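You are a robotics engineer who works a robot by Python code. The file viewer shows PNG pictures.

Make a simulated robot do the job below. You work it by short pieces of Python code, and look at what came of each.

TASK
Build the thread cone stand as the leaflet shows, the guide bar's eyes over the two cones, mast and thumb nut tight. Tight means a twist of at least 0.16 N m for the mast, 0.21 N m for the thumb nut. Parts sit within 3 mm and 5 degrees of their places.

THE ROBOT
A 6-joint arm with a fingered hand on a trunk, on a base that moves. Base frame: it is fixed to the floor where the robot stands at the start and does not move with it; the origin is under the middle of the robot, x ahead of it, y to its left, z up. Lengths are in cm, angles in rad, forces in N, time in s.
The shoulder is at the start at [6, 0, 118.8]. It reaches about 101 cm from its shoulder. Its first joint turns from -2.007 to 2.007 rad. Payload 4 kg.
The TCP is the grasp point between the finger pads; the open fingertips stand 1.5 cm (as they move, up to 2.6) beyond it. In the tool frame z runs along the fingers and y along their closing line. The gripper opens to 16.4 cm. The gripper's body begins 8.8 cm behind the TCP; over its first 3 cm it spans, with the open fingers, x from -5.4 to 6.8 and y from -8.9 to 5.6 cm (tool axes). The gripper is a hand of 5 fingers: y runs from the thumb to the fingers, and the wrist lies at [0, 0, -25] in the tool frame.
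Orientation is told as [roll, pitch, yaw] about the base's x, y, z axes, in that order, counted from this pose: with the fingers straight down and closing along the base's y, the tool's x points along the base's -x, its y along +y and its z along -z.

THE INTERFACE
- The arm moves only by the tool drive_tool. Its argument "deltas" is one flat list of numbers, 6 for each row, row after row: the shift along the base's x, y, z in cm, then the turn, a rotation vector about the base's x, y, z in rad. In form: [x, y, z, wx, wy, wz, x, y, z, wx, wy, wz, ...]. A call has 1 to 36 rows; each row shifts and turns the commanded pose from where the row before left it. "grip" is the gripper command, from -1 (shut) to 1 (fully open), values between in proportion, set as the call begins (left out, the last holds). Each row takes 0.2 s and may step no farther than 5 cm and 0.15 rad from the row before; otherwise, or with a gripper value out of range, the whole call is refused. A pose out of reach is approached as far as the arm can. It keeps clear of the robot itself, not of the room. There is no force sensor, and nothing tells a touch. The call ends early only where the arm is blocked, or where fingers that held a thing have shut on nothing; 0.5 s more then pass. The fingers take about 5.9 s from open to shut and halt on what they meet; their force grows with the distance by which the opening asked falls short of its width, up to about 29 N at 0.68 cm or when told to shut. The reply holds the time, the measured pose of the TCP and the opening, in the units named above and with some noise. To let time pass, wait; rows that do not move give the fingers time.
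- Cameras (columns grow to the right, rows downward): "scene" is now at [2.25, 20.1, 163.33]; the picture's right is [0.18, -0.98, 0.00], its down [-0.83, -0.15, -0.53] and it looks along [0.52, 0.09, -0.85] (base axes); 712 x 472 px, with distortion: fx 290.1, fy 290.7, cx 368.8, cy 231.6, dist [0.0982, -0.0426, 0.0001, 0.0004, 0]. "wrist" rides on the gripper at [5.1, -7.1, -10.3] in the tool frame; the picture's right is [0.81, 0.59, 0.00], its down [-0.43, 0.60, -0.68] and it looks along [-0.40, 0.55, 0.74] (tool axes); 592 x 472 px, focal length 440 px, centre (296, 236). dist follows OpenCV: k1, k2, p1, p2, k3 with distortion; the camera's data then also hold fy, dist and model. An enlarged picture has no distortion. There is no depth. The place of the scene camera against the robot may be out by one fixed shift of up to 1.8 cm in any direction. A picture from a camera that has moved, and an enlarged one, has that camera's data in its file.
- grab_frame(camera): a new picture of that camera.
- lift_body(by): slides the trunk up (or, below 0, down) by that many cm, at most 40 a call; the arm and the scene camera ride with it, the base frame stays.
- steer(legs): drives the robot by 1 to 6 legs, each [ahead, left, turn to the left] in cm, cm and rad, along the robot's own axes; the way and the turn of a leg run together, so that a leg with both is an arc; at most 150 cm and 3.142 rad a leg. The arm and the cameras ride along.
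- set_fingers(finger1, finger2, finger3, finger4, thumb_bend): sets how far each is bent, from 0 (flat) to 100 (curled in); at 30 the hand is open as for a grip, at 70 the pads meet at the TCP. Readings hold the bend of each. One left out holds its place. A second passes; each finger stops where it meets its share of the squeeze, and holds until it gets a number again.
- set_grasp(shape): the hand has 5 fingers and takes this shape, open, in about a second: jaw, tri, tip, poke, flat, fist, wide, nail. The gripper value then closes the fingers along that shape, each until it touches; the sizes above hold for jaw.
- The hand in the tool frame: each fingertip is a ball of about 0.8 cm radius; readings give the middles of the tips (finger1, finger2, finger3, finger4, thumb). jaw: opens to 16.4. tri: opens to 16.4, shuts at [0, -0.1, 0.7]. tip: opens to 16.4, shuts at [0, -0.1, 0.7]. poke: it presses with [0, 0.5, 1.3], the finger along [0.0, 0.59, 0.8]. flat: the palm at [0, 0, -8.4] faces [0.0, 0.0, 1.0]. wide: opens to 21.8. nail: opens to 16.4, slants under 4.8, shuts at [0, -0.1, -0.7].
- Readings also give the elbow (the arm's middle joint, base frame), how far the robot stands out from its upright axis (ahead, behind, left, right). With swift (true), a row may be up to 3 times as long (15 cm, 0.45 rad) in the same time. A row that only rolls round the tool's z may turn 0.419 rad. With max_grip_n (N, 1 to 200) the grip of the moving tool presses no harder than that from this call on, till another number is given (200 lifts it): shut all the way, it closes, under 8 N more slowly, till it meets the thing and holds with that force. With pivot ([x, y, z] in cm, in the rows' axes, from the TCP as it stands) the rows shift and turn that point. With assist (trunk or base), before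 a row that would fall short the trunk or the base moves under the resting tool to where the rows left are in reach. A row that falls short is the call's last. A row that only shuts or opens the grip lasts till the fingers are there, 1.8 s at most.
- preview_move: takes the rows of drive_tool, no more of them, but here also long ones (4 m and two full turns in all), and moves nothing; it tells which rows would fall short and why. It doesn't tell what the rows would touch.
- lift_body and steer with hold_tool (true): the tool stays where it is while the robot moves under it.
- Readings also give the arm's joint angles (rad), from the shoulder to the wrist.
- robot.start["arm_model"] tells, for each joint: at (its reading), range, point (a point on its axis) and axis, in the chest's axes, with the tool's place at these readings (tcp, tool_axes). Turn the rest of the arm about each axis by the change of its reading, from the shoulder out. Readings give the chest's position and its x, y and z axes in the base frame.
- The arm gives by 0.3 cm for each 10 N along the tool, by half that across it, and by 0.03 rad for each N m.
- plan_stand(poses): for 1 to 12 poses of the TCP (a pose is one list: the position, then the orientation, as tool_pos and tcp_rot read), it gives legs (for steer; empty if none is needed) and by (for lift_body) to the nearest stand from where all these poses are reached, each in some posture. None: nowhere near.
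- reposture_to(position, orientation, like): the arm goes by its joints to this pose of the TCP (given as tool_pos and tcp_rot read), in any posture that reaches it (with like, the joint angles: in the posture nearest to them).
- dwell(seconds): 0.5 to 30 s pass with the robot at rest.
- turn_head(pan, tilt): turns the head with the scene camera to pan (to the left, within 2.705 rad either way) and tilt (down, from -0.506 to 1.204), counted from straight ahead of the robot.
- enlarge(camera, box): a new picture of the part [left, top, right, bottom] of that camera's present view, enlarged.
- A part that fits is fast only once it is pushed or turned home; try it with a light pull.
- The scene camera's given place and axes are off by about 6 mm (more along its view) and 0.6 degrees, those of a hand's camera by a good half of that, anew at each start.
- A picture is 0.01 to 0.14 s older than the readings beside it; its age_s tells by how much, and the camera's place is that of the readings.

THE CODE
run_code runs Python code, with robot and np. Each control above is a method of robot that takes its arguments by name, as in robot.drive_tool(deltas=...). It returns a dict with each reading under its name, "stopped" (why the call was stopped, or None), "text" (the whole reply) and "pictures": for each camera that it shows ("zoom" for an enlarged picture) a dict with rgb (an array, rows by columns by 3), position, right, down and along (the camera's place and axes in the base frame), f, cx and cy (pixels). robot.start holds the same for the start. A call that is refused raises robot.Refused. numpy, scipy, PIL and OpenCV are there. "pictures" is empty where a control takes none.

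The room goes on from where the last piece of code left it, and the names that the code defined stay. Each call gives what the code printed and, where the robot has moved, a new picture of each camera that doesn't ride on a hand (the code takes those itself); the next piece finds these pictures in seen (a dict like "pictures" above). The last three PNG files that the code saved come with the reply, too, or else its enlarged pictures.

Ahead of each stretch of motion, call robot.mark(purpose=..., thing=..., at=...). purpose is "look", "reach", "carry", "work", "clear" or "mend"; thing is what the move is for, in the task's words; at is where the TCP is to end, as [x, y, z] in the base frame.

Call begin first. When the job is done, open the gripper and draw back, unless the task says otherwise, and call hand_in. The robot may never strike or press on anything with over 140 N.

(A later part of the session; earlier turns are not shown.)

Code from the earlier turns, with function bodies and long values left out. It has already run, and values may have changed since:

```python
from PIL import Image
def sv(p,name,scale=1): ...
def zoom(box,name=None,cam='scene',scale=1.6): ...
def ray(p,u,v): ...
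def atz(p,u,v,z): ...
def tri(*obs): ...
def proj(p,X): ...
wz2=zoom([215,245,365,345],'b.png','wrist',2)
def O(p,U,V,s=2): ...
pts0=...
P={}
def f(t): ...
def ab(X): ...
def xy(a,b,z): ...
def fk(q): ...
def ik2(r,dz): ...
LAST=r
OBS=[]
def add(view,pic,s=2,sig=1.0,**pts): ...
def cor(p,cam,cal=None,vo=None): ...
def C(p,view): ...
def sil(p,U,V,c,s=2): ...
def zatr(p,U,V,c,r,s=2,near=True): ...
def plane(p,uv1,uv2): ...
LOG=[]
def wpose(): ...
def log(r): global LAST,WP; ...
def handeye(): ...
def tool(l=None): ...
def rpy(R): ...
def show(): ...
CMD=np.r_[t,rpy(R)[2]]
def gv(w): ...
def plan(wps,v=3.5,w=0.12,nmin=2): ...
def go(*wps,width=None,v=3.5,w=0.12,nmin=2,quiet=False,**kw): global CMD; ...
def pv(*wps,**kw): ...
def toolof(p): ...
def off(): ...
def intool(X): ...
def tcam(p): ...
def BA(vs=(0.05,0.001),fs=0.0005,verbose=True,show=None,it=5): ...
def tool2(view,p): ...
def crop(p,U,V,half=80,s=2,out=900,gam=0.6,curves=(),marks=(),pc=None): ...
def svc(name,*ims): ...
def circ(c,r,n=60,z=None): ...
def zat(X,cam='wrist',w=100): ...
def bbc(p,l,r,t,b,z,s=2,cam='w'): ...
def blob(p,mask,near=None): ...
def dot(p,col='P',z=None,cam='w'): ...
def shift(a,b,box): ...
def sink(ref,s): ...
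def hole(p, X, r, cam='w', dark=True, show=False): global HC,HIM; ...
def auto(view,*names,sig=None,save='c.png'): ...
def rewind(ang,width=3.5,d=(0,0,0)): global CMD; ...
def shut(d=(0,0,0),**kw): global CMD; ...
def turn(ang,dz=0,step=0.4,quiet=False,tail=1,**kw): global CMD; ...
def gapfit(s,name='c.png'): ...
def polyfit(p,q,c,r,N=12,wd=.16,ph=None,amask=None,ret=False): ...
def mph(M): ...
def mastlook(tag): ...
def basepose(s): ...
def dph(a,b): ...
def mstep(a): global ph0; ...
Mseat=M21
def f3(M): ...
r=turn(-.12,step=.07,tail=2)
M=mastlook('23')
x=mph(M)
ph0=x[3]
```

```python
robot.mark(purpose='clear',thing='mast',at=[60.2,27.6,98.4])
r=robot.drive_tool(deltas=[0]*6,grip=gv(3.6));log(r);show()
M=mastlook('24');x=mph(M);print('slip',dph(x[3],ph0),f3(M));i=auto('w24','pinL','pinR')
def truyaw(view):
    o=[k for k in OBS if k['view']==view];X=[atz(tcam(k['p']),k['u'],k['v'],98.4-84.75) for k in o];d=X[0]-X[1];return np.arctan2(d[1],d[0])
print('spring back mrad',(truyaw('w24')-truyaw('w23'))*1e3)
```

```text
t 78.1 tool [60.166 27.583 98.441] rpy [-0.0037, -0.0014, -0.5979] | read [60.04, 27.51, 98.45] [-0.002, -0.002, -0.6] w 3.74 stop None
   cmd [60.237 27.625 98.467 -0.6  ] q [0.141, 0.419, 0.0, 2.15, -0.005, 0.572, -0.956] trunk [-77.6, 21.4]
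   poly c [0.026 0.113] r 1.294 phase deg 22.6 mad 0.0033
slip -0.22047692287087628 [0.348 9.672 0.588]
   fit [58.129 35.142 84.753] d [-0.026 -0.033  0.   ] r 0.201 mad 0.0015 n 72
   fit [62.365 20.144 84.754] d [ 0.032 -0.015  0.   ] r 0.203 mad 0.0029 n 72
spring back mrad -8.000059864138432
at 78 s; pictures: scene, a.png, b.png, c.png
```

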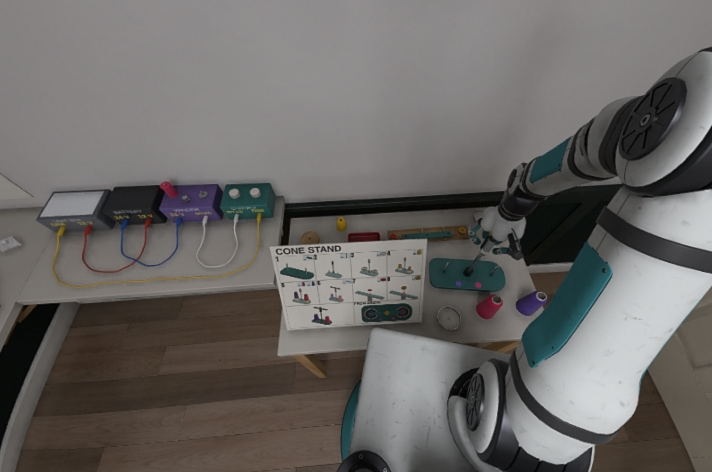

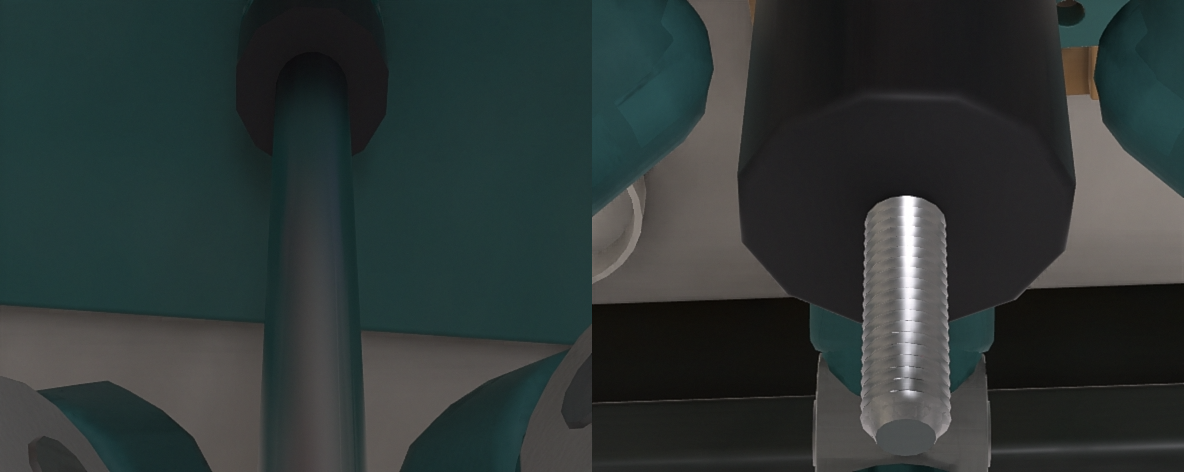

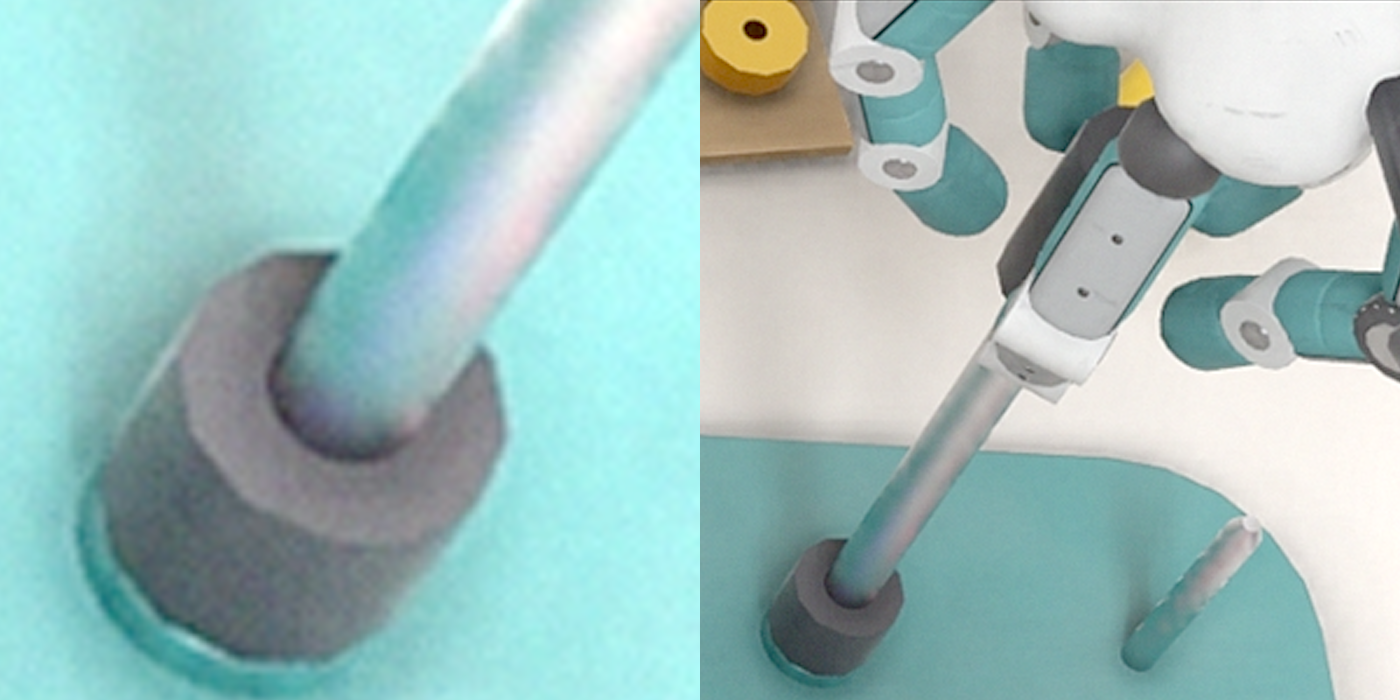

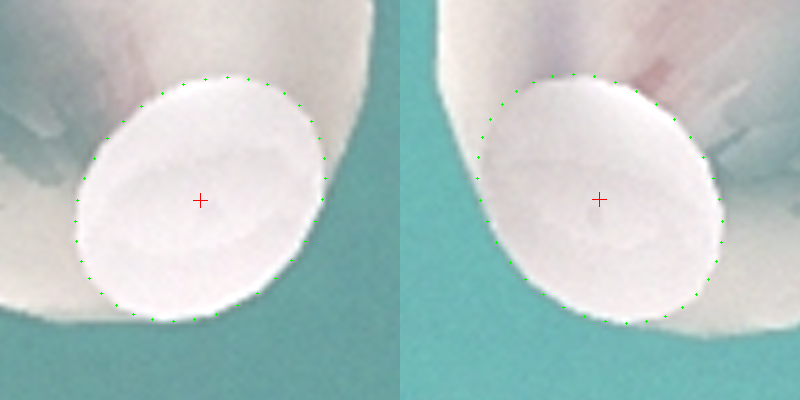

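```python
OBS[:]=[o for o in OBS if o['view'] not in('w10','w11','w12')]
P['mtop2']=np.r_[P['stud'][:2],102.5]
z=zat(P['mtop2']);uv=hole(z,P['mtop2'],.195);add('w24',z,sig=3,mtop2=uv);ih=HIM
BA(vs=(0.06,0.0015))
def go(*wps,width=None,v=3.5,w=0.12,nmin=2,quiet=False,tail=1,head=0,**kw):
    global CMD
    rows,Q=plan(wps,v,w,nmin);rows=np.r_[np.zeros((head,6)),rows,np.zeros((tail,6))]
    if width is not None: kw['grip']=gv(width)
    for i in range(0,len(rows),36):
        r=robot.drive_tool(deltas=np.round(rows[i:i+36],5).ravel().tolist(),**kw)
        if r['stopped']: print(r['text']);break
    CMD=Q[-1].copy();log(r)
    if not quiet: show()
    return r
d=P['dish1'];c=CMD.copy();Y1=-0.363
wps=[[c[0],c[1],104,c[3]],[55.5,28.3,105.3,-.53],[45.5,30.2,97,-.4],[d[0],d[1],83,Y1]]
Q=pv(*wps)
robot.mark(purpose='reach',thing='dish',at=[d[0],d[1],77.5])
r=go(*wps,width=8.8);print(r['fingertips'])
w25=WP;sv(WP,'a.png',2);s25=zoom([385,215,565,335],'b.png','scene',2)
i=auto('w25','dish1',save=None);svc('c.png',ih,*i)
```

```text
fit [ 60.075  27.986 102.5  ] d [-0.176  0.319  0.   ] r 0.217 mad 0.0149 n 72
cost 64.1 dof 138 []
s [ 0.885 -0.742 -0.7  ] [-6.61  -4.364 -2.092] sd [0.125 0.156 0.107] [1.668 1.364 1.407]
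w [-0.037  0.152 -0.064] [-2.728 -3.975 -0.48 ] sd [0.032 0.03  0.055] [1.218 1.393 1.21 ]
ad1 [77.452 21.05  80.777] ab [ 79.539 -10.747] sd [0.044 0.041 0.076]
ad2 [64.624 75.661 80.777] ab [88.972 44.551] sd [0.073 0.057 0.077]
barC [70.458 43.791 78.146] ab [81.945 12.923] sd [0.041 0.036 0.075]
barL [67.304 50.922 78.144] ab [81.814 20.719] sd [0.046 0.04  0.076]
barR [73.622 36.669 78.145] ab [82.088  5.131] sd [0.039 0.034 0.075]
coneP [55.304  8.508 86.939] ab [ 54.256 -13.683] sd [0.042 0.038 0.061]
coneR [49.928 20.141 86.94 ] ab [53.83  -0.874] sd [0.033 0.033 0.06 ]
dish1 [43.456 30.489 76.279] ab [51.895 11.176] sd [0.041 0.037 0.086]
dish2 [85.94  25.293 76.278] ab [ 89.009 -10.142] sd [0.054 0.046 0.085]
dotP [55.586 29.611 77.43 ] ab [62.727  5.648] sd [0.029 0.028 0.064]
dotR [57.286 23.447 77.432] ab [61.895 -0.692] sd [0.028 0.027 0.064]
f6 [60.615 27.729 82.413] ab [66.628  1.957] sd [0.03  0.03  0.073]
f7 [60.114 27.596 81.532] ab [66.115  2.029] sd [0.031 0.032 0.08 ]
mfoot [55.454 84.74  78.956] ab [84.057 56.483] sd [0.059 0.072 0.162]
mtop [ 55.504  84.697 101.163] ab [84.087 56.424] sd [0.054 0.063 0.087]
nut [76.837 31.967 77.96 ] ab [83.22  -0.452] sd [0.042 0.037 0.079]
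pinL [58.128 35.112 84.83 ] ab [67.209  9.725] sd [0.029 0.029 0.062]
pinR [62.306 20.09  84.83 ] ab [65.213 -5.738] sd [0.03  0.03  0.062]
stud [60.219 27.6   79.328] ab [66.213  1.992] sd [0.033 0.032 0.07 ]
tabFL [61.964 96.078 75.725] ab [94.467 64.394] sd [0.082 0.133 0.224]
washer [66.    55.526 77.756] ab [82.405 25.468] sd [0.05  0.047 0.082]
w14 [ 0.031  0.023 -0.011] [ 0.453 -0.677 -0.143]
w17 [-0.025  0.051 -0.02 ] [1.025 0.638 0.423]
w18 [-0.017  0.01   0.006] [ 0.191  0.371 -0.081]
w23 [-0.028  0.034 -0.077] [0.432 0.838 0.12 ]
w24 [ 0.    -0.037  0.034] [-0.322 -0.13  -0.82 ]
14 would fall short: row 9 (row 9: joint 3 at its end (1 is at the shoulder); short by 3.4 cm and 0.017 rad; another posture of the arm reaches the last pose; with assist the robot looks for a place from which the rows are in reach)
fingertips at the last pose, as now bent (base frame): [[40.7, 30.6, 82.4], [42.6, 33.1, 82.4], [45.5, 31.9, 82.3], [45.3, 28.8, 82.3], [42.4, 28.0, 82.4]]
t 80.2 tool [46.23  30.179 97.711] rpy [-0.007, 0.0078, -0.4038] | read [46.13, 30.25, 97.62] [-0.005, 0.009, -0.405] w 8.78 stop None
   cmd [43.456 30.489 83.    -0.363] q [0.047, 0.197, 0.0, 2.562, -0.003, 0.393, -1.059] trunk [-77.6, 21.4]
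[[4.83, -1.65, 0.74], [3.03, 4.18, 0.55], [-3.14, 4.23, 0.66], [-4.9, -1.63, 0.55], [-0.01, -5.18, 0.78]]
numpy/_core/fromnumeric.py:3860: RuntimeWarning: Mean of empty slice.
  return _methods._mean(a, axis=axis, dtype=dtype,
numpy/_core/_methods.py:144: RuntimeWarning: invalid value encountered in scalar divide
  ret = ret.dtype.type(ret / rcount)
   fit [43.776 30.169 76.279] d [ 0.32 -0.32  0.  ] r 0.46 mad nan n 0
code24:5: RuntimeWarning: invalid value encountered in divide
  im=np.clip(im/np.percentile(im,99.5),0,1)**gam;im=np.ascontiguousarray((im*255).astype(np.uint8))
code24:5: RuntimeWarning: invalid value encountered in cast
  im=np.clip(im/np.percentile(im,99.5),0,1)**gam;im=np.ascontiguousarray((im*255).astype(np.uint8))
at 80 s; pictures: scene, a.png, b.png, c.png
```

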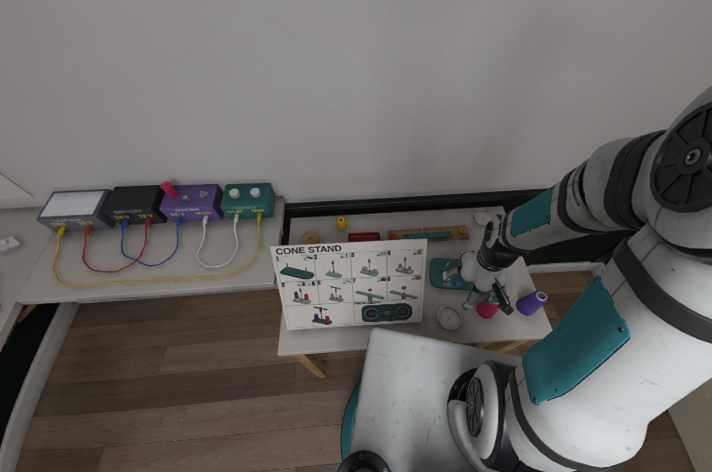

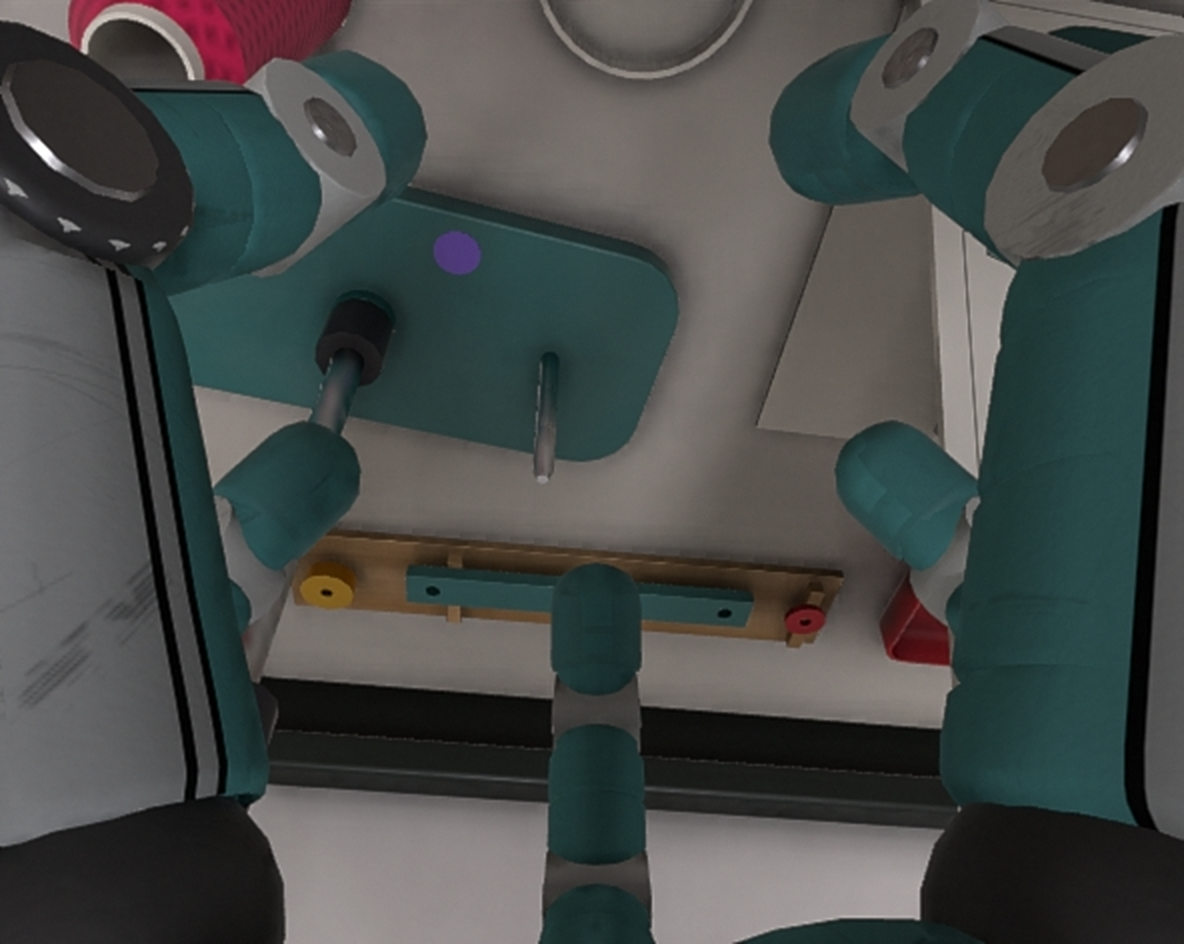

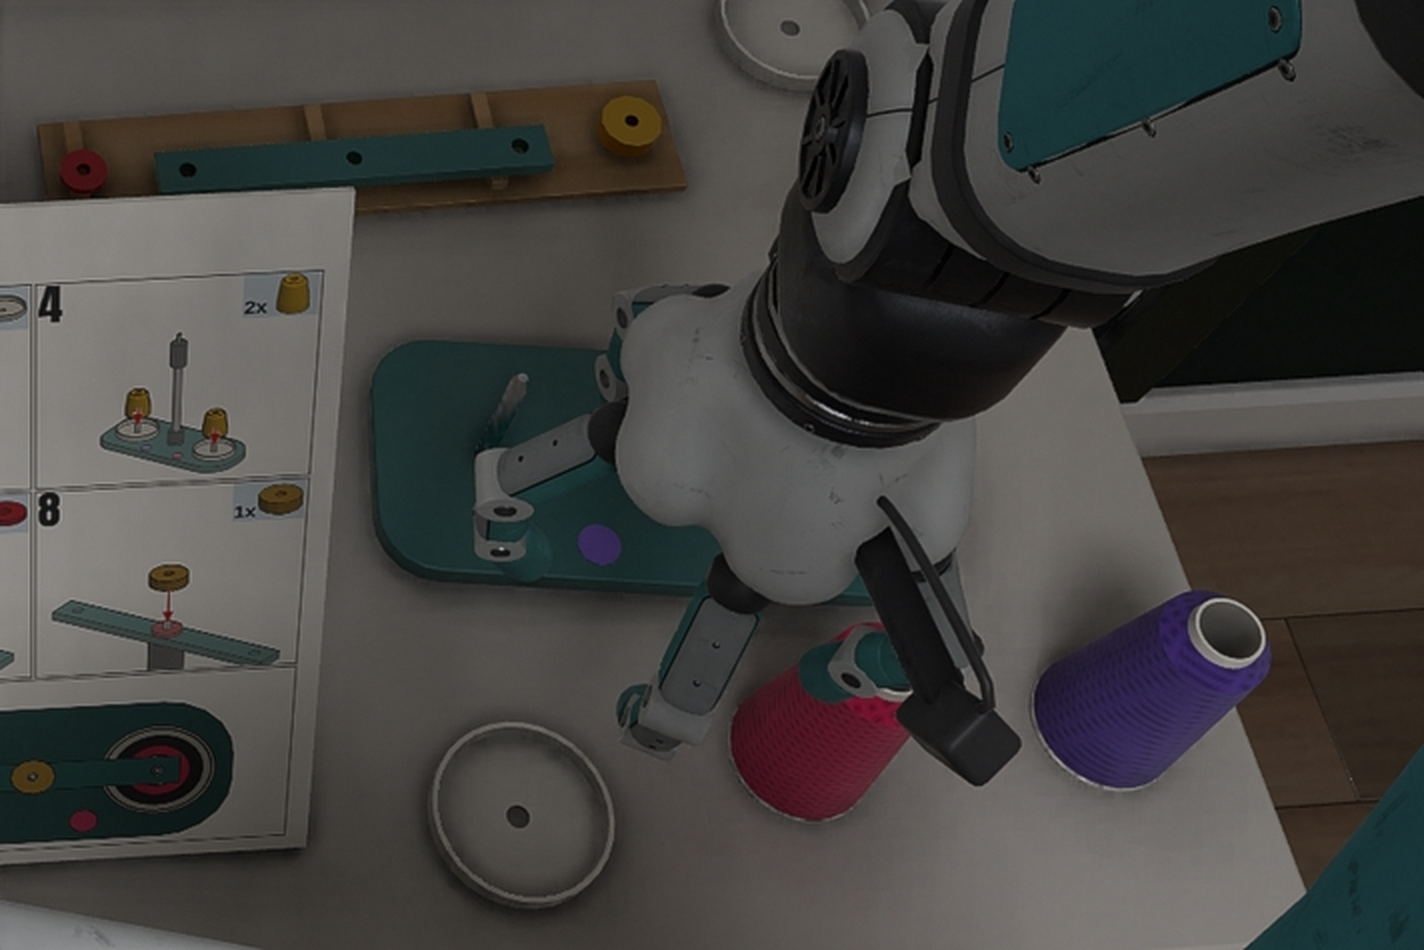

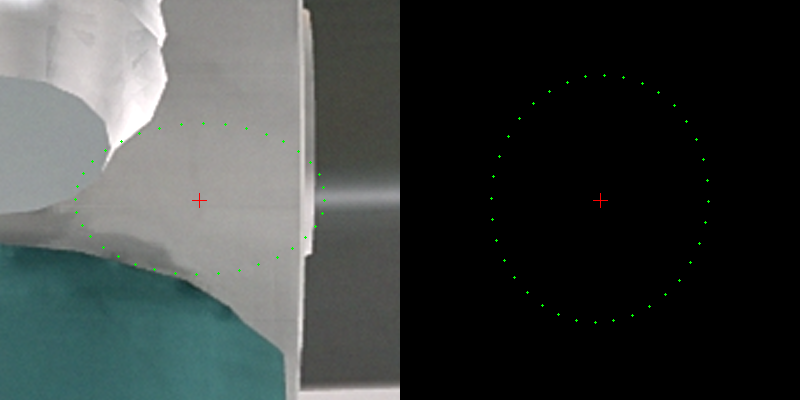

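```python
print(LAST['text'][:900]);print(LAST.keys())
OBS[:]=[o for o in OBS if o['view']!='w25' and o['n']!='mtop2']
print(Q)
pr=robot.preview_move(deltas=[0]*6);print(pr['text'],pr.keys())
t,R=tool();print(t+np.array(LAST['fingertips'])@R.T)
i=auto('w25','dotP','pinL','nut','barR','barL','washer',save=None);Image.fromarray(np.concatenate([np.concatenate(i[:3],1),np.concatenate(i[3:],1)])).save('a.png')
# dish size
p=C(wz2,'w0');m=P['dish2'];print('rim near/far',[(r_,zatr(p,275,478,m,r_),zatr(p,265,706,m,r_,near=False),zatr(p,278,436,m,r_)) for r_ in(3.55,3.6,3.65)])
for k in ['tabFR','tabNR','tray1','tray2']:
    (pa,u,v),(pb,u2,v2)=pts0[k];print(k,ab(tri((C(pa,'w0'),u,v),(C(pb,'s0'),u2,v2))[0]))
```

```text
clock: 80.2
tool_pos: [46.13, 30.25, 97.62]
tcp_rot: [-0.005, 0.009, -0.405]
grip_width: 8.78
shape: jaw
bend: [49.0, 49.0, 49.0, 49.0, 49.0]
fingertips: [[4.83, -1.65, 0.74], [3.03, 4.18, 0.55], [-3.14, 4.23, 0.66], [-4.9, -1.63, 0.55], [-0.01, -5.18, 0.78]]
joint angles: [0.047, 0.197, 0.0, 2.562, -0.003, 0.393, -1.059]
elbow: [27.75, 28.24, 158.89]
out of reach, approached as far as the arm can: row 9 (row 9: joint 3 at its end (1 is at the shoulder); short by 2.4 cm and 0.017 rad)
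joints allow a turn about the tool's z of: [4.014, -1.92]
trunk travel left (down, up): [-77.6, 21.4]
robot x, y, heading: [10.96, 26.19, 0.15]
stands out: [43.5, 34.2, 30.8, 31.0]
chest position: [11.17, 26.34, 124.82]
chest axes: [[0.9887, 0.1502, -0.0013], [-0.1502, 0.9887, -0.0009], [0.0011, 0.0011, 1.0]]
head pan, tilt: [0.178, 1.007]
dict_keys(['stopped', 'text', 'clock', 'tool_pos', 'tcp_rot', 'grip_width', 'shape', 'bend', 'fingertips', 'joint angles', 'elbow', 'out of reach, approached as far as the arm can', "joints allow a turn about the tool's z of", 'trunk travel left (down, up)', 'robot x, y, heading', 'stands out', 'chest position', 'chest axes', 'head pan, tilt', 'pictures'])
[[ 60.237  27.625  98.467  -0.6  ]
 [ 60.237  27.625  99.316  -0.6  ]
 [ 60.237  27.625 101.378  -0.6  ]
 [ 59.797  27.684 104.441  -0.593]
 [ 56.657  28.124 105.216  -0.547]
 [ 53.477  28.65  104.902  -0.503]
 [ 50.657  29.188 103.347  -0.467]
 [ 48.233  29.672 101.205  -0.437]
 [ 46.258  30.065  98.63   -0.411]
 [ 45.083  30.261  95.593  -0.393]
 [ 44.339  30.367  92.406  -0.38 ]
 [ 43.829  30.438  89.172  -0.37 ]
 [ 43.538  30.478  85.91   -0.365]
 [ 43.463  30.488  83.849  -0.363]
 [ 43.456  30.489  83.     -0.363]]
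every row is in reach
fingertips at the last pose, as now bent (base frame): [[41.0, 30.7, 97.0], [45.1, 35.3, 97.0], [50.7, 32.9, 96.9], [50.0, 26.8, 97.0], [44.1, 25.4, 96.9]] dict_keys(['stopped', 'text', 'every row is in reach', 'fingertips at the last pose, as now bent (base frame)', 'pictures'])
[[41.133 30.557 97.02 ]
 [45.08  35.211 97.155]
 [50.772 32.832 96.997]
 [50.089 26.753 97.134]
 [44.196 25.409 96.967]]
   fit [55.79  29.682 77.43 ] d [0.205 0.07  0.   ] r 0.901 mad 0.0027 n 72
   fit [58.364 35.189 84.83 ] d [0.236 0.078 0.   ] r 0.202 mad 0.001 n 72
   fit [77.131 32.05  77.96 ] d [0.294 0.083 0.   ] r 0.325 mad 0.0013 n 72
   fit [73.898 36.763 78.145] d [0.276 0.094 0.   ] r 0.401 mad 0.0047 n 72
   fit [67.548 51.049 78.144] d [0.244 0.127 0.   ] r 0.4 mad 0.0045 n 72
   fit [66.241 55.667 77.756] d [0.241 0.141 0.   ] r 0.328 mad 0.0015 n 72
rim near/far [(3.55, np.float64(77.148), np.float64(77.233), np.float64(76.122)), (3.6, np.float64(77.189), np.float64(77.197), np.float64(76.164)), (3.65, np.float64(77.23), np.float64(77.161), np.float64(76.206))]
tabFR [ 94.387 -19.433  75.833]
tabNR [ 45.201 -19.503  75.95 ]
tray1 [80.328 -2.835 76.578]
tray2 [86.209 -2.754 76.57 ]
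at 80 s; pictures: scene, a.png
```

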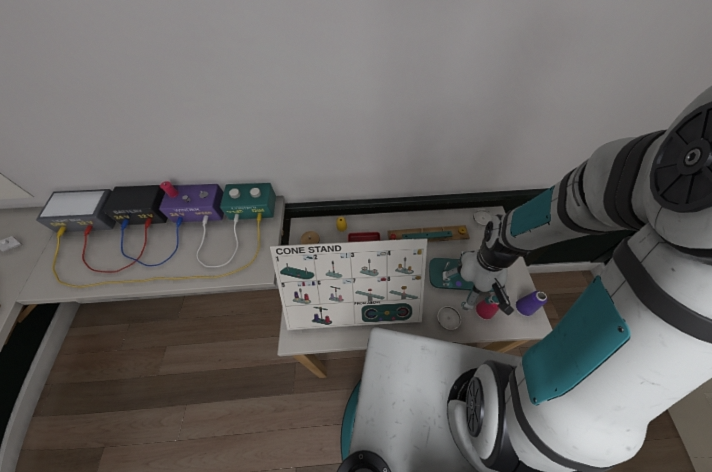

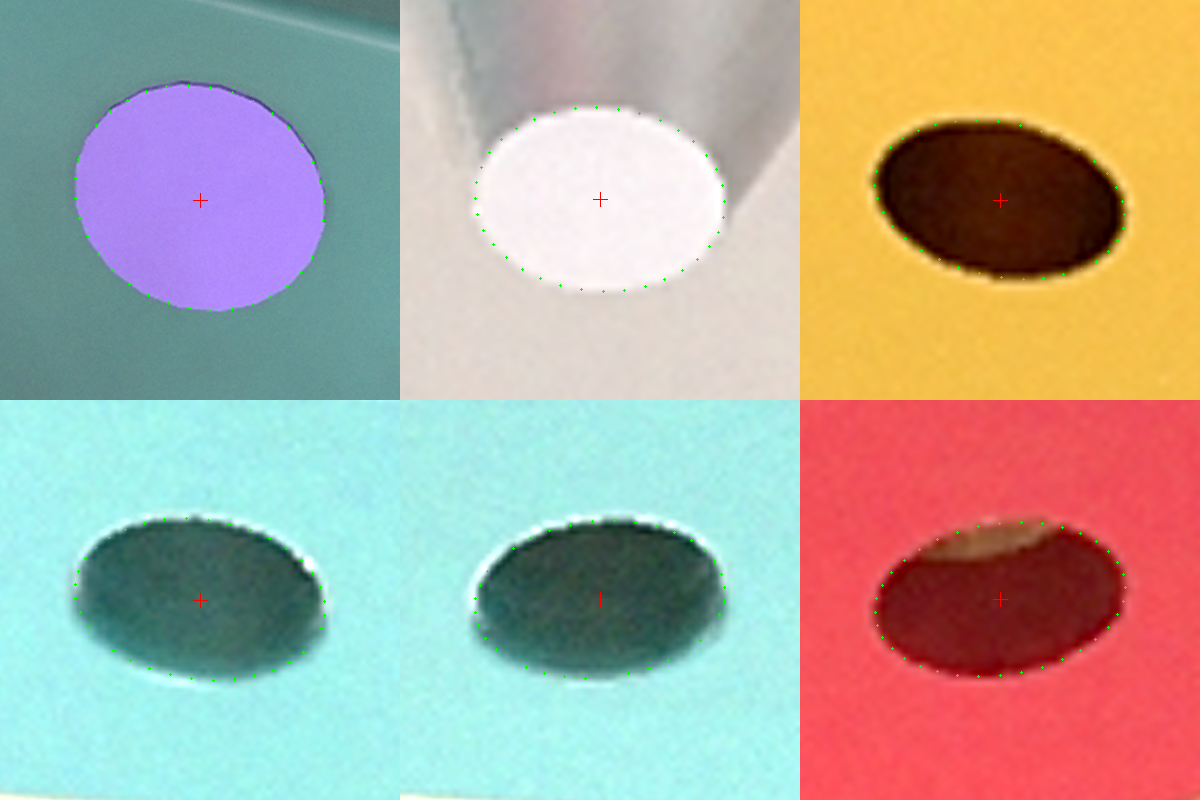

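```python
BA(vs=(0.06,0.0015),show=['dish1','pinL','pinR','stud'])
CMD=np.array([46.18,30.22,97.62,-0.405])
class Short(Exception): pass
def go(*wps,width=None,v=3.5,w=0.12,nmin=2,quiet=False,tail=1,head=0,tilt=None,**kw):
    global CMD
    rows,Q=plan(wps,v,w,nmin)
    if tilt is not None: rows[:,3:5]+=np.array(tilt)[:2]/len(rows)
    rows=np.r_[np.zeros((head,6)),rows,np.zeros((tail,6))]
    pr=robot.preview_move(deltas=np.round(rows[:36],5).ravel().tolist())
    if 'every row is in reach' not in pr['text']: print(Q);raise Short(pr['text'])
    if width is not None: kw['grip']=gv(width)
    for i in range(0,len(rows),36):
        r=robot.drive_tool(deltas=np.round(rows[i:i+36],6).ravel().tolist(),**kw)
        if r['stopped'] or 'out of reach' in r['text']: log(r);raise Short(r['text'])
    CMD=Q[-1].copy();log(r)
    if not quiet: show()
    return r
def tiltfix(l=None):
    l=l or LOG[-1];z=(tool(l)[1][:,2]+2*l['Rt'][:,2])/3;return np.cross(z,[0,0,-1])
print(tiltfix())
d=P['dish1']
r=go([45.9,30.3,91,-.38],[44.4,30.45,85,Y1],[d[0],d[1],80.5,Y1],v=3);print(tiltfix())
sv(WP,'a.png',2);s26=zoom([385,245,535,345],'b.png','scene',2)
i=auto('w26','dish1')
```

```text
cost 70.0 dof 150 [('s0 pinL', np.float64(-2.6))]
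s [ 0.903 -0.773 -0.683] [-6.585 -4.368 -1.715] sd [0.117 0.148 0.106] [1.602 1.311 1.38 ]
w [-0.032  0.151 -0.079] [-2.776 -4.357 -0.092] sd [0.03  0.029 0.053] [1.153 1.274 1.146]
dish1 [43.479 30.492 76.306] ab [51.918 11.17 ] sd [0.039 0.036 0.084]
pinL [58.148 35.104 84.865] ab [67.225  9.71 ] sd [0.028 0.026 0.059]
pinR [62.314 20.09  84.865] ab [65.22  -5.741] sd [0.03  0.03  0.059]
stud [60.233 27.599 79.359] ab [66.225  1.986] sd [0.032 0.031 0.068]
w17 [-0.012  0.047 -0.013] [0.912 0.358 0.536]
w18 [-0.017  0.012  0.006] [ 0.236  0.38  -0.098]
w23 [-0.008  0.035 -0.072] [0.479 0.52  0.001]
w24 [ 0.02  -0.037  0.039] [-0.275 -0.449 -0.939]
w25 [-0.095 -0.03  -0.036] [-0.339  1.389 -0.082]
[ 0.002 -0.01   0.   ]
t 82.2 tool [43.413 30.188 80.352] rpy [-0.0056, 0.0076, -0.366] | read [43.39, 30.26, 80.32] [-0.006, 0.008, -0.367] w 8.78 stop None
   cmd [43.479 30.492 80.5   -0.363] q [0.033, 0.822, 0.0, 2.457, 0.01, -0.129, -1.098] trunk [-77.6, 21.4]
[ 0.003 -0.009  0.   ]
   fit [43.448 30.36  76.306] d [-0.031 -0.132  0.   ] r 0.449 mad 0.0143 n 72
at 82 s; pictures: scene, a.png, b.png, c.png
```

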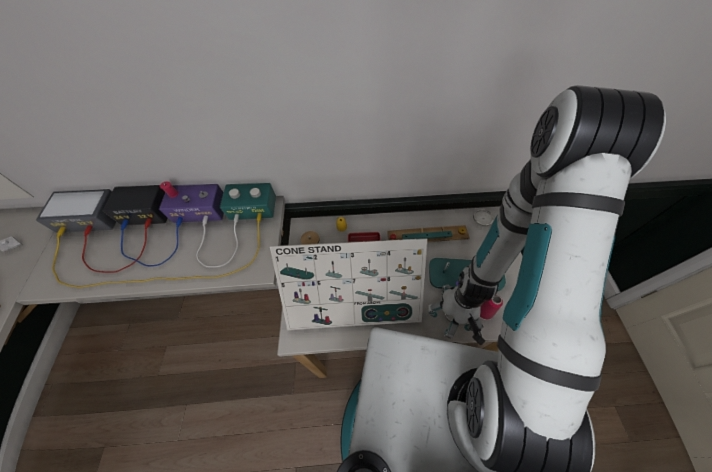

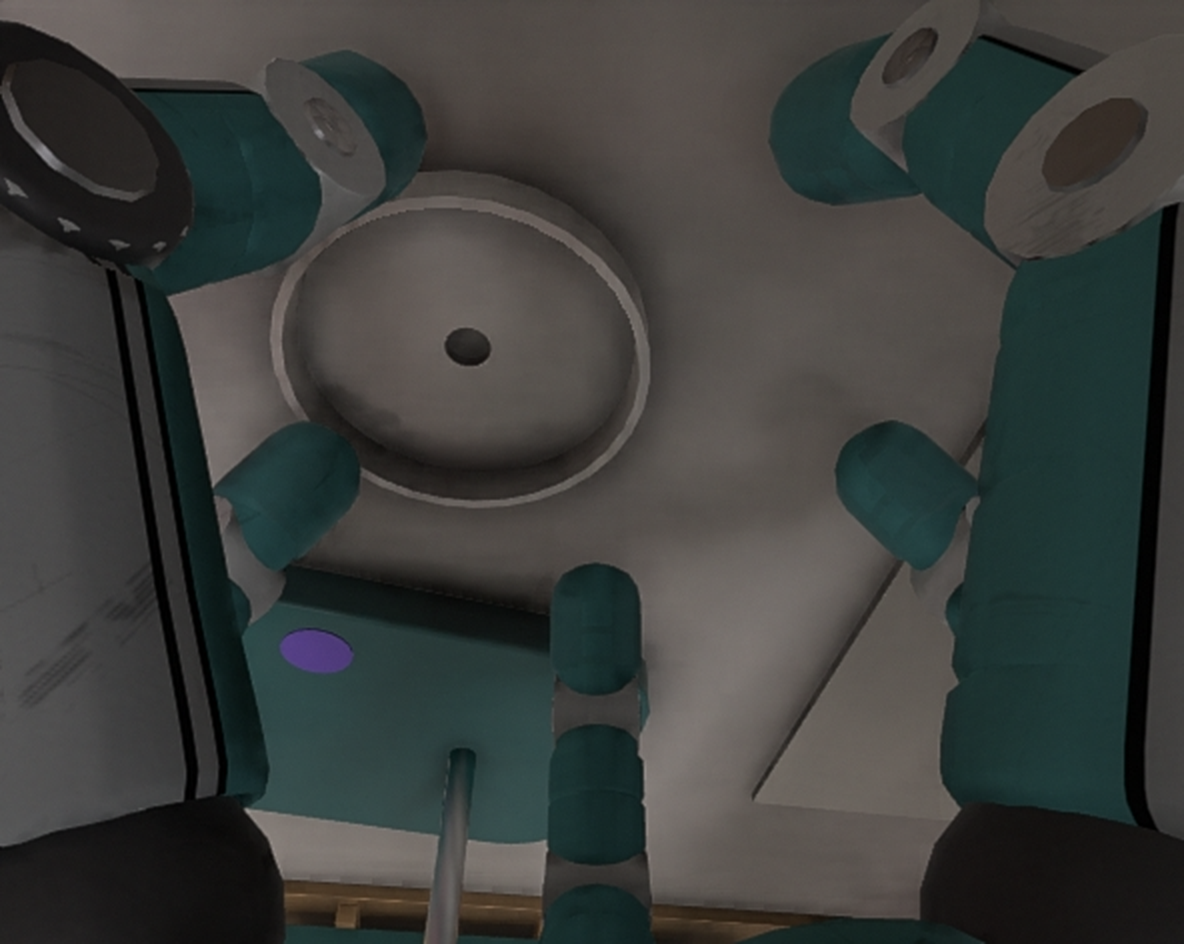

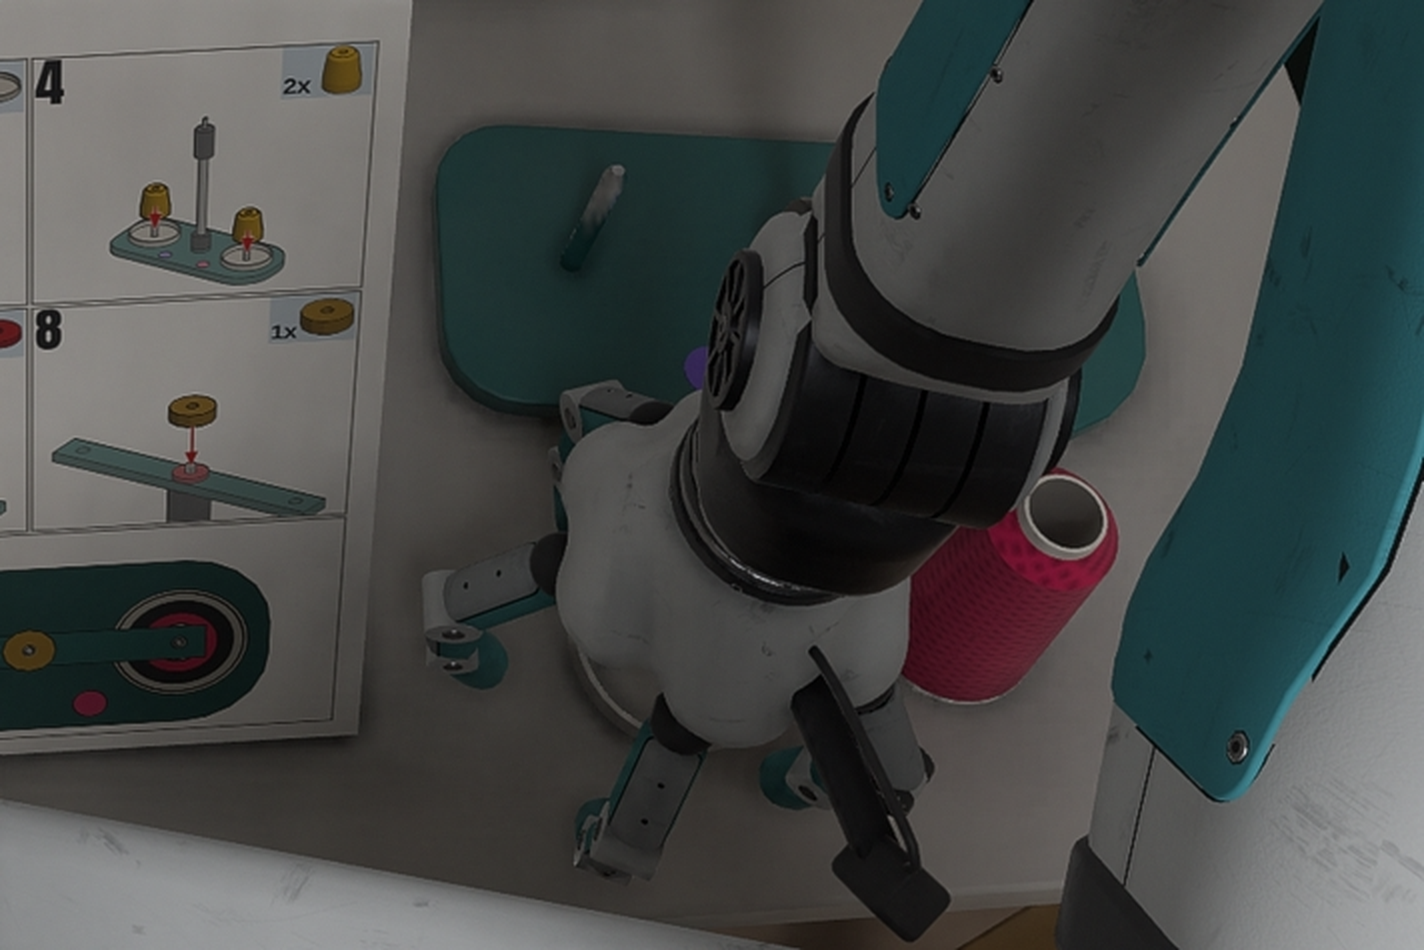

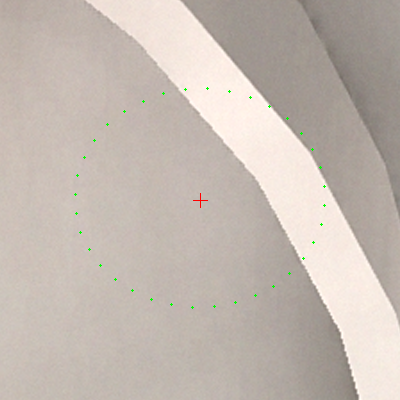

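```python
OBS[:]=[o for o in OBS if o['view']!='w26']
w26=WP;q=cor(WP,'w')
print('dotP pred',proj(q,P['dotP'])*2,'dish now',atz(q,467.5/2,346.5/2,76.3),'was',P['dish1'])
print('s25 dish',atz(cor(s25,'s'),518/2,817/2,76.3))
print(LAST['text'])
svc('a.png',crop(s26,650,650,200,out=800,pc=cor(s26,'s'),curves=[circ(P['dish1'],3.6,z=77.2)]),crop(s25,520,815,160,out=800,pc=cor(s25,'s'),curves=[circ(P['dish1'],3.6,z=77.2)]))
```

```text
dotP pred [[316.66 656.46]] dish now [45.881 28.736 76.3  ] was [43.479 30.492 76.306]
s25 dish [43.52  30.465 76.3  ]
clock: 82.2
tool_pos: [43.39, 30.26, 80.32]
tcp_rot: [-0.006, 0.008, -0.367]
grip_width: 8.78
shape: jaw
bend: [49.0, 49.0, 49.0, 49.0, 49.0]
fingertips: [[4.83, -1.65, 0.74], [3.03, 4.18, 0.55], [-3.14, 4.23, 0.66], [-4.9, -1.63, 0.55], [-0.01, -5.18, 0.78]]
joint angles: [0.033, 0.822, 0.0, 2.457, 0.01, -0.129, -1.098]
elbow: [45.19, 30.27, 145.72]
joints allow a turn about the tool's z of: [4.014, -1.92]
trunk travel left (down, up): [-77.6, 21.4]
robot x, y, heading: [10.96, 26.19, 0.15]
stands out: [41.8, 34.2, 30.8, 31.0]
chest position: [11.16, 26.33, 124.81]
chest axes: [[0.9887, 0.1502, -0.0012], [-0.1502, 0.9887, -0.0008], [0.0011, 0.001, 1.0]]
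head pan, tilt: [0.178, 1.007]
at 82 s; pictures: a.png
```

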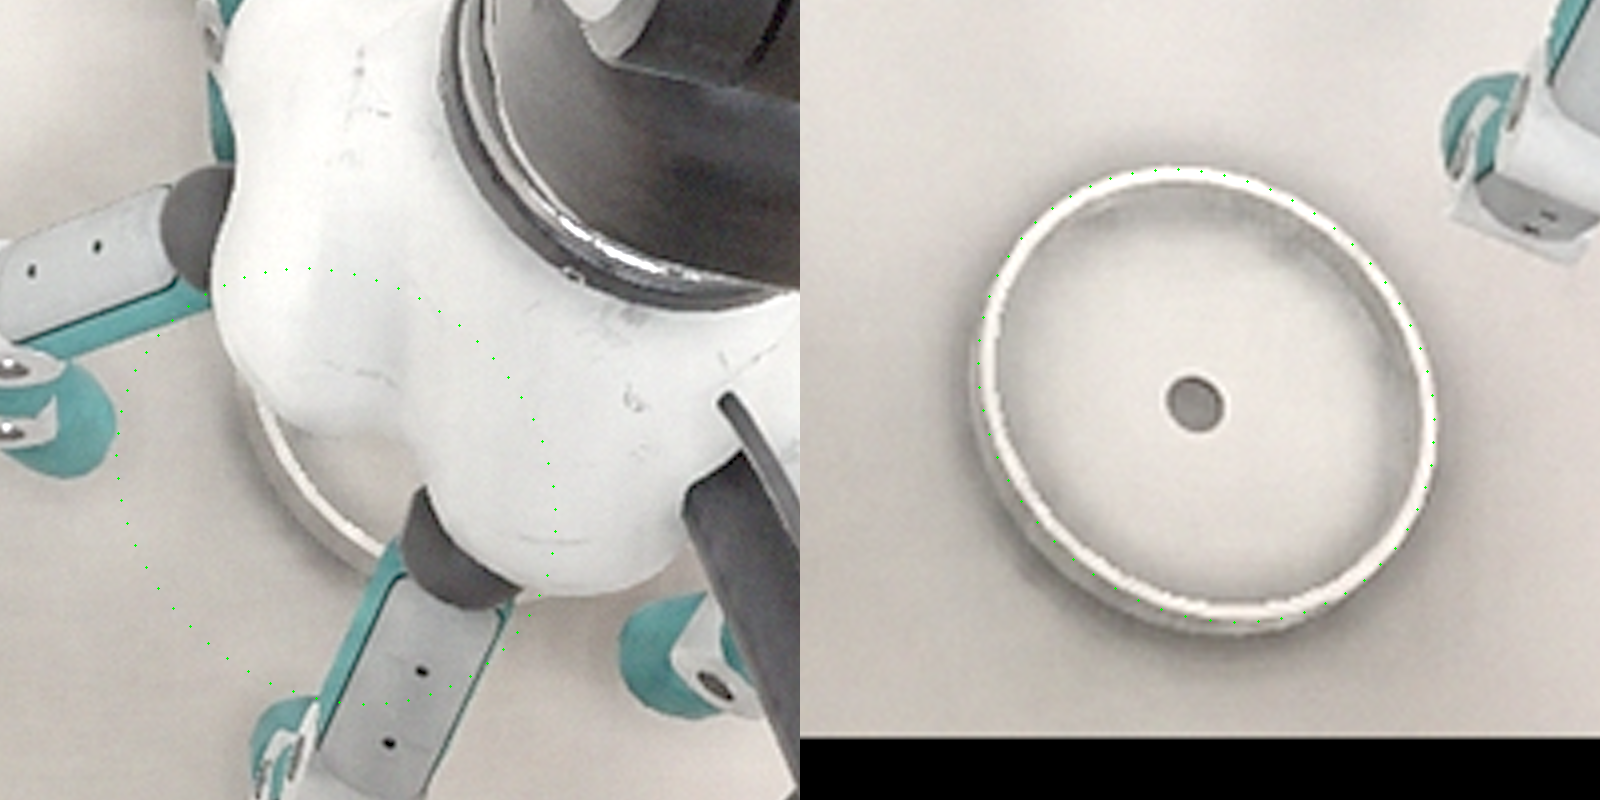

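```python
print('cone now',atz(cor(s26,'s'),1067/2,515/2,P['coneR'][2]),P['coneR'],'pinL',atz(cor(s26,'s'),617/2,171/2,P['pinL'][2]),P['pinL'])
print('leaf corner',atz(cor(s26,'s'),358/2,736/2,76.5),atz(cor(s25,'s'),306/2,847/2,76.5))
def meas(X,r,cam='wrist',w=100):
    z=zat(X,cam,w);uv=hole(z,np.array(X,float),r,cam[0]);return HC.copy(),z,uv,HIM
Xd,z,uv,i1=meas([45.88,28.74,76.3],.46);print('in tool',intool(Xd))
Xp,_,_,i2=meas(P['dotP'],.9)
Xr,_,_,i3=meas([Xd[0],Xd[1],77.22],3.59,w=260)
svc('a.png',i1,i2,i3)
```

```text
cone now [49.901 20.087 86.97 ] [49.942 20.147 86.97 ] pinL [58.134 35.118 84.865] [58.148 35.104 84.865]
leaf corner [39.439 38.233 76.5  ] [39.509 38.257 76.5  ]
   fit [45.897 28.753 76.3  ] d [0.017 0.013 0.   ] r 0.461 mad 0.0007 n 72
in tool [-2.863 -0.428  4.032]
   fit [55.429 29.547 77.461] d [-0.173 -0.068  0.   ] r 0.893 mad 0.0025 n 72
   fit [45.879 28.75  77.22 ] d [-0.018 -0.004  0.   ] r 3.559 mad 0.0044 n 72
at 82 s; pictures: a.png
```

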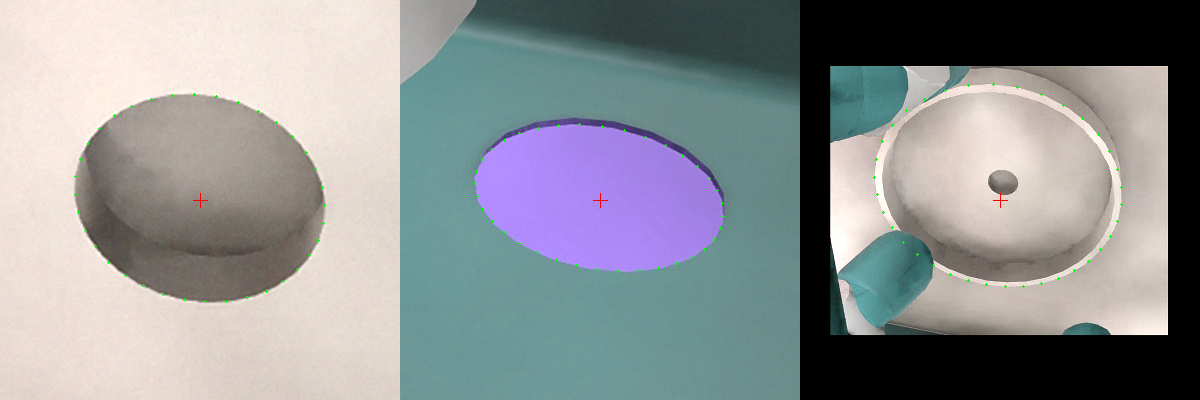

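```python
robot.mark(purpose='reach',thing='dish',at=[45.95,28.78,77.6])
c=CMD.copy();Y1=-.27
r=go([c[0]+2.3,c[1]-1.3,c[2]-.5,Y1],[c[0]+2.54,c[1]-1.42,c[2]-2.85,Y1],v=1.0,tilt=[.003,-.008])
sv(WP,'a.png',2)
Xd,z,uv,i1=meas([45.95,28.78,76.3],.46);print('in tool',intool(Xd));svc('b.png',i1)
```

```text
t 84.1 tool [45.974 28.975 77.592] rpy [-0.0023, 0.0003, -0.2711] | read [45.82, 29.07, 77.69] [-0.002, -0.001, -0.272] w 8.78 stop None
   cmd [46.019 29.072 77.65  -0.27 ] q [0.086, 0.915, 0.0, 2.358, 0.009, -0.131, -1.243] trunk [-77.6, 21.4]
   fit [45.97  28.753 76.3  ] d [ 0.02  -0.027  0.   ] r 0.46 mad 0.0006 n 72
in tool [-0.056 -0.212  1.293]
at 84 s; pictures: scene, a.png, b.png
```

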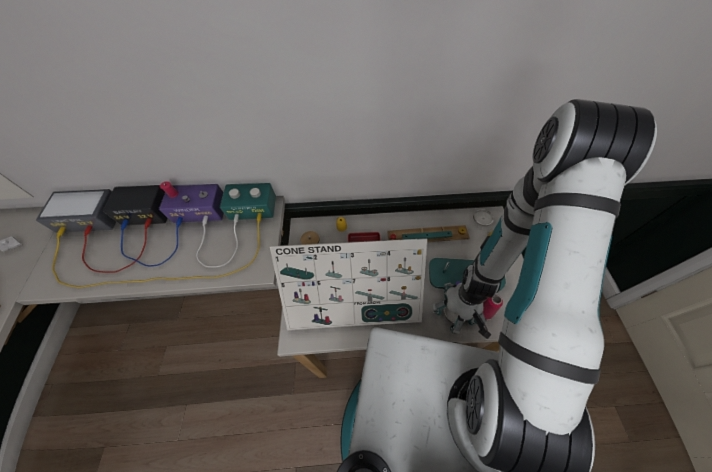

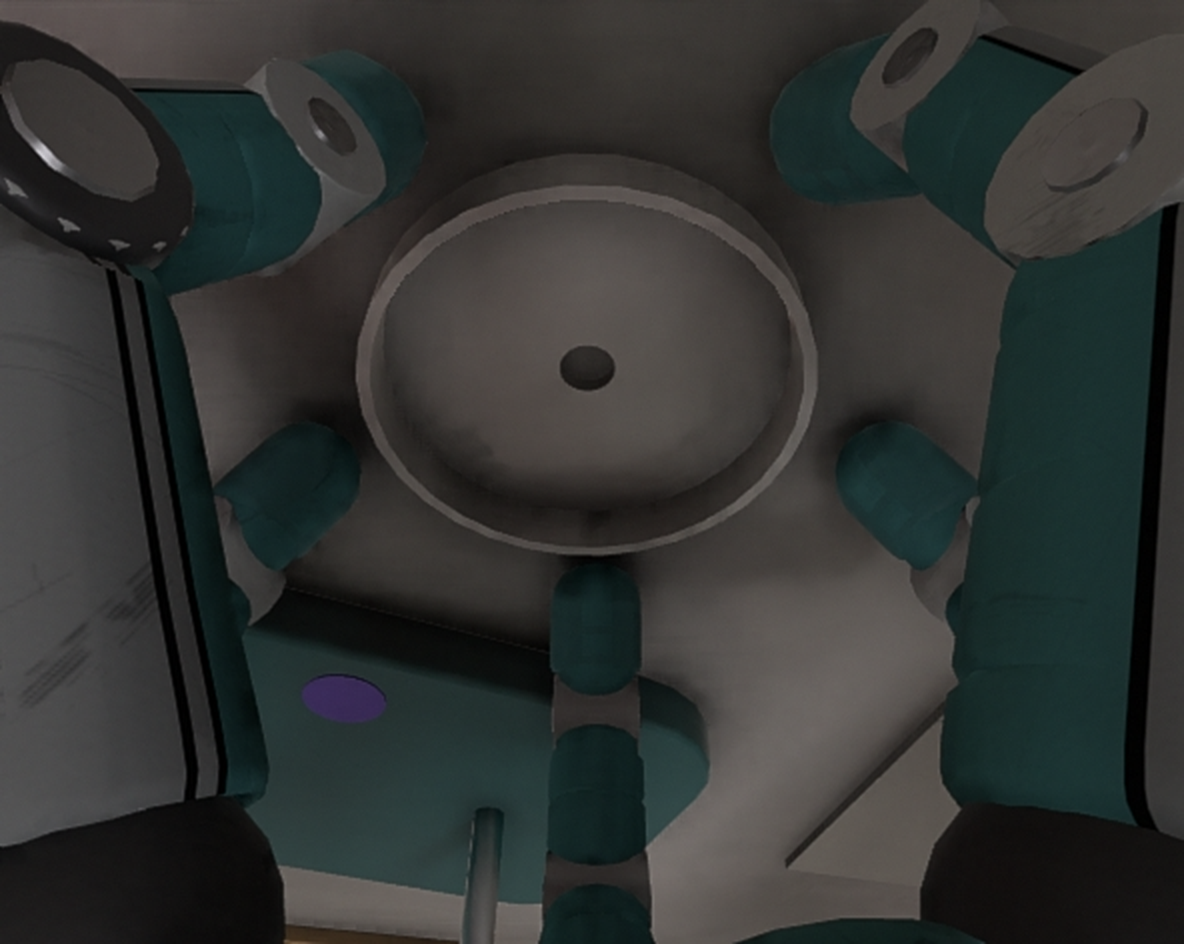

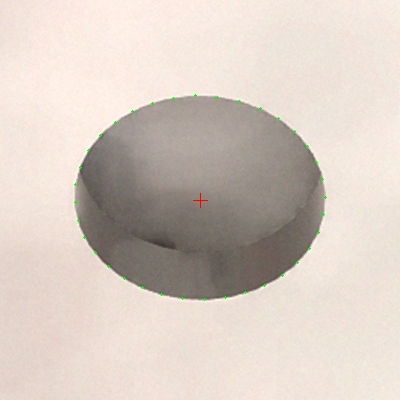

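```python
r=shut(d=(0,-.2,-.03),max_grip_n=10)
def inhand(z0,r,c=(0,0),w=100,true_r=None):
    t,R=tool();X=t+R@np.array([c[0],c[1],z0]);z=zat(X,'wrist',w);uv=hole(z,X,r);q=tcam(z)
    Xt=atz(q,uv[0]/2,uv[1]/2,z0);print('   in hand',Xt);return Xt,z,uv,HIM
h0=inhand(1.28,.46)
if 6.3<r['grip_width']<7.6:
    m=P['pinL'];c=CMD.copy()
    robot.mark(purpose='carry',thing='dish',at=[m[0],m[1],79.1])
    r=go([c[0],c[1],81,Y1],[48,30.3,87,Y1],[54.5,33.5,88.8,-.33],[m[0]+.08,m[1]+.05,87.5,-.363],v=2.5)
    h1=inhand(1.28,.46);print(r['fingertips'])
    sv(WP,'a.png',2);s27=zoom([410,228,528,307],'b.png','scene',2);svc('c.png',h0[3],h1[3])
```

```text
t 85.6 tool [45.869 28.733 77.595] rpy [-0.0018, 0.0005, -0.2722] | read [45.85, 28.79, 77.49] [-0.002, -0.001, -0.272] w 6.62 stop None
   cmd [46.019 28.872 77.62  -0.27 ] q [0.096, 0.916, 0.0, 2.358, 0.007, -0.133, -1.251] trunk [-77.6, 21.4]
   tips [[3.91, -1.2, 0.64], [2.42, 3.21, 0.57], [-2.58, 3.38, 0.63], [-3.91, -1.24, 0.66], [-0.01, -3.98, 0.57]] [-0.034  0.034  0.614]
   fit [45.943 28.754 76.315] d [0.075 0.024 0.   ] r 0.463 mad 0.001 n 72
   in hand [-0.066  0.043  1.28 ]
t 88.1 tool [58.369 34.895 87.44 ] rpy [-0.0052, 0.0026, -0.3629] | read [58.21, 34.93, 87.44] [-0.003, 0.004, -0.362] w 6.63 stop None
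   cmd [58.228 35.154 87.5   -0.363] q [-0.037, 0.686, 0.0, 2.131, -0.003, 0.326, -1.019] trunk [-77.6, 21.4]
   fit [58.465 34.925 86.16 ] d [0.101 0.035 0.   ] r 0.463 mad 0.0007 n 72
   in hand [-0.082  0.069  1.28 ]
[[3.79, -1.18, 0.66], [2.42, 3.21, 0.57], [-2.3, 3.35, 0.61], [-3.91, -1.24, 0.66], [-0.01, -3.98, 0.57]]
at 88 s; pictures: scene, a.png, b.png, c.png
```

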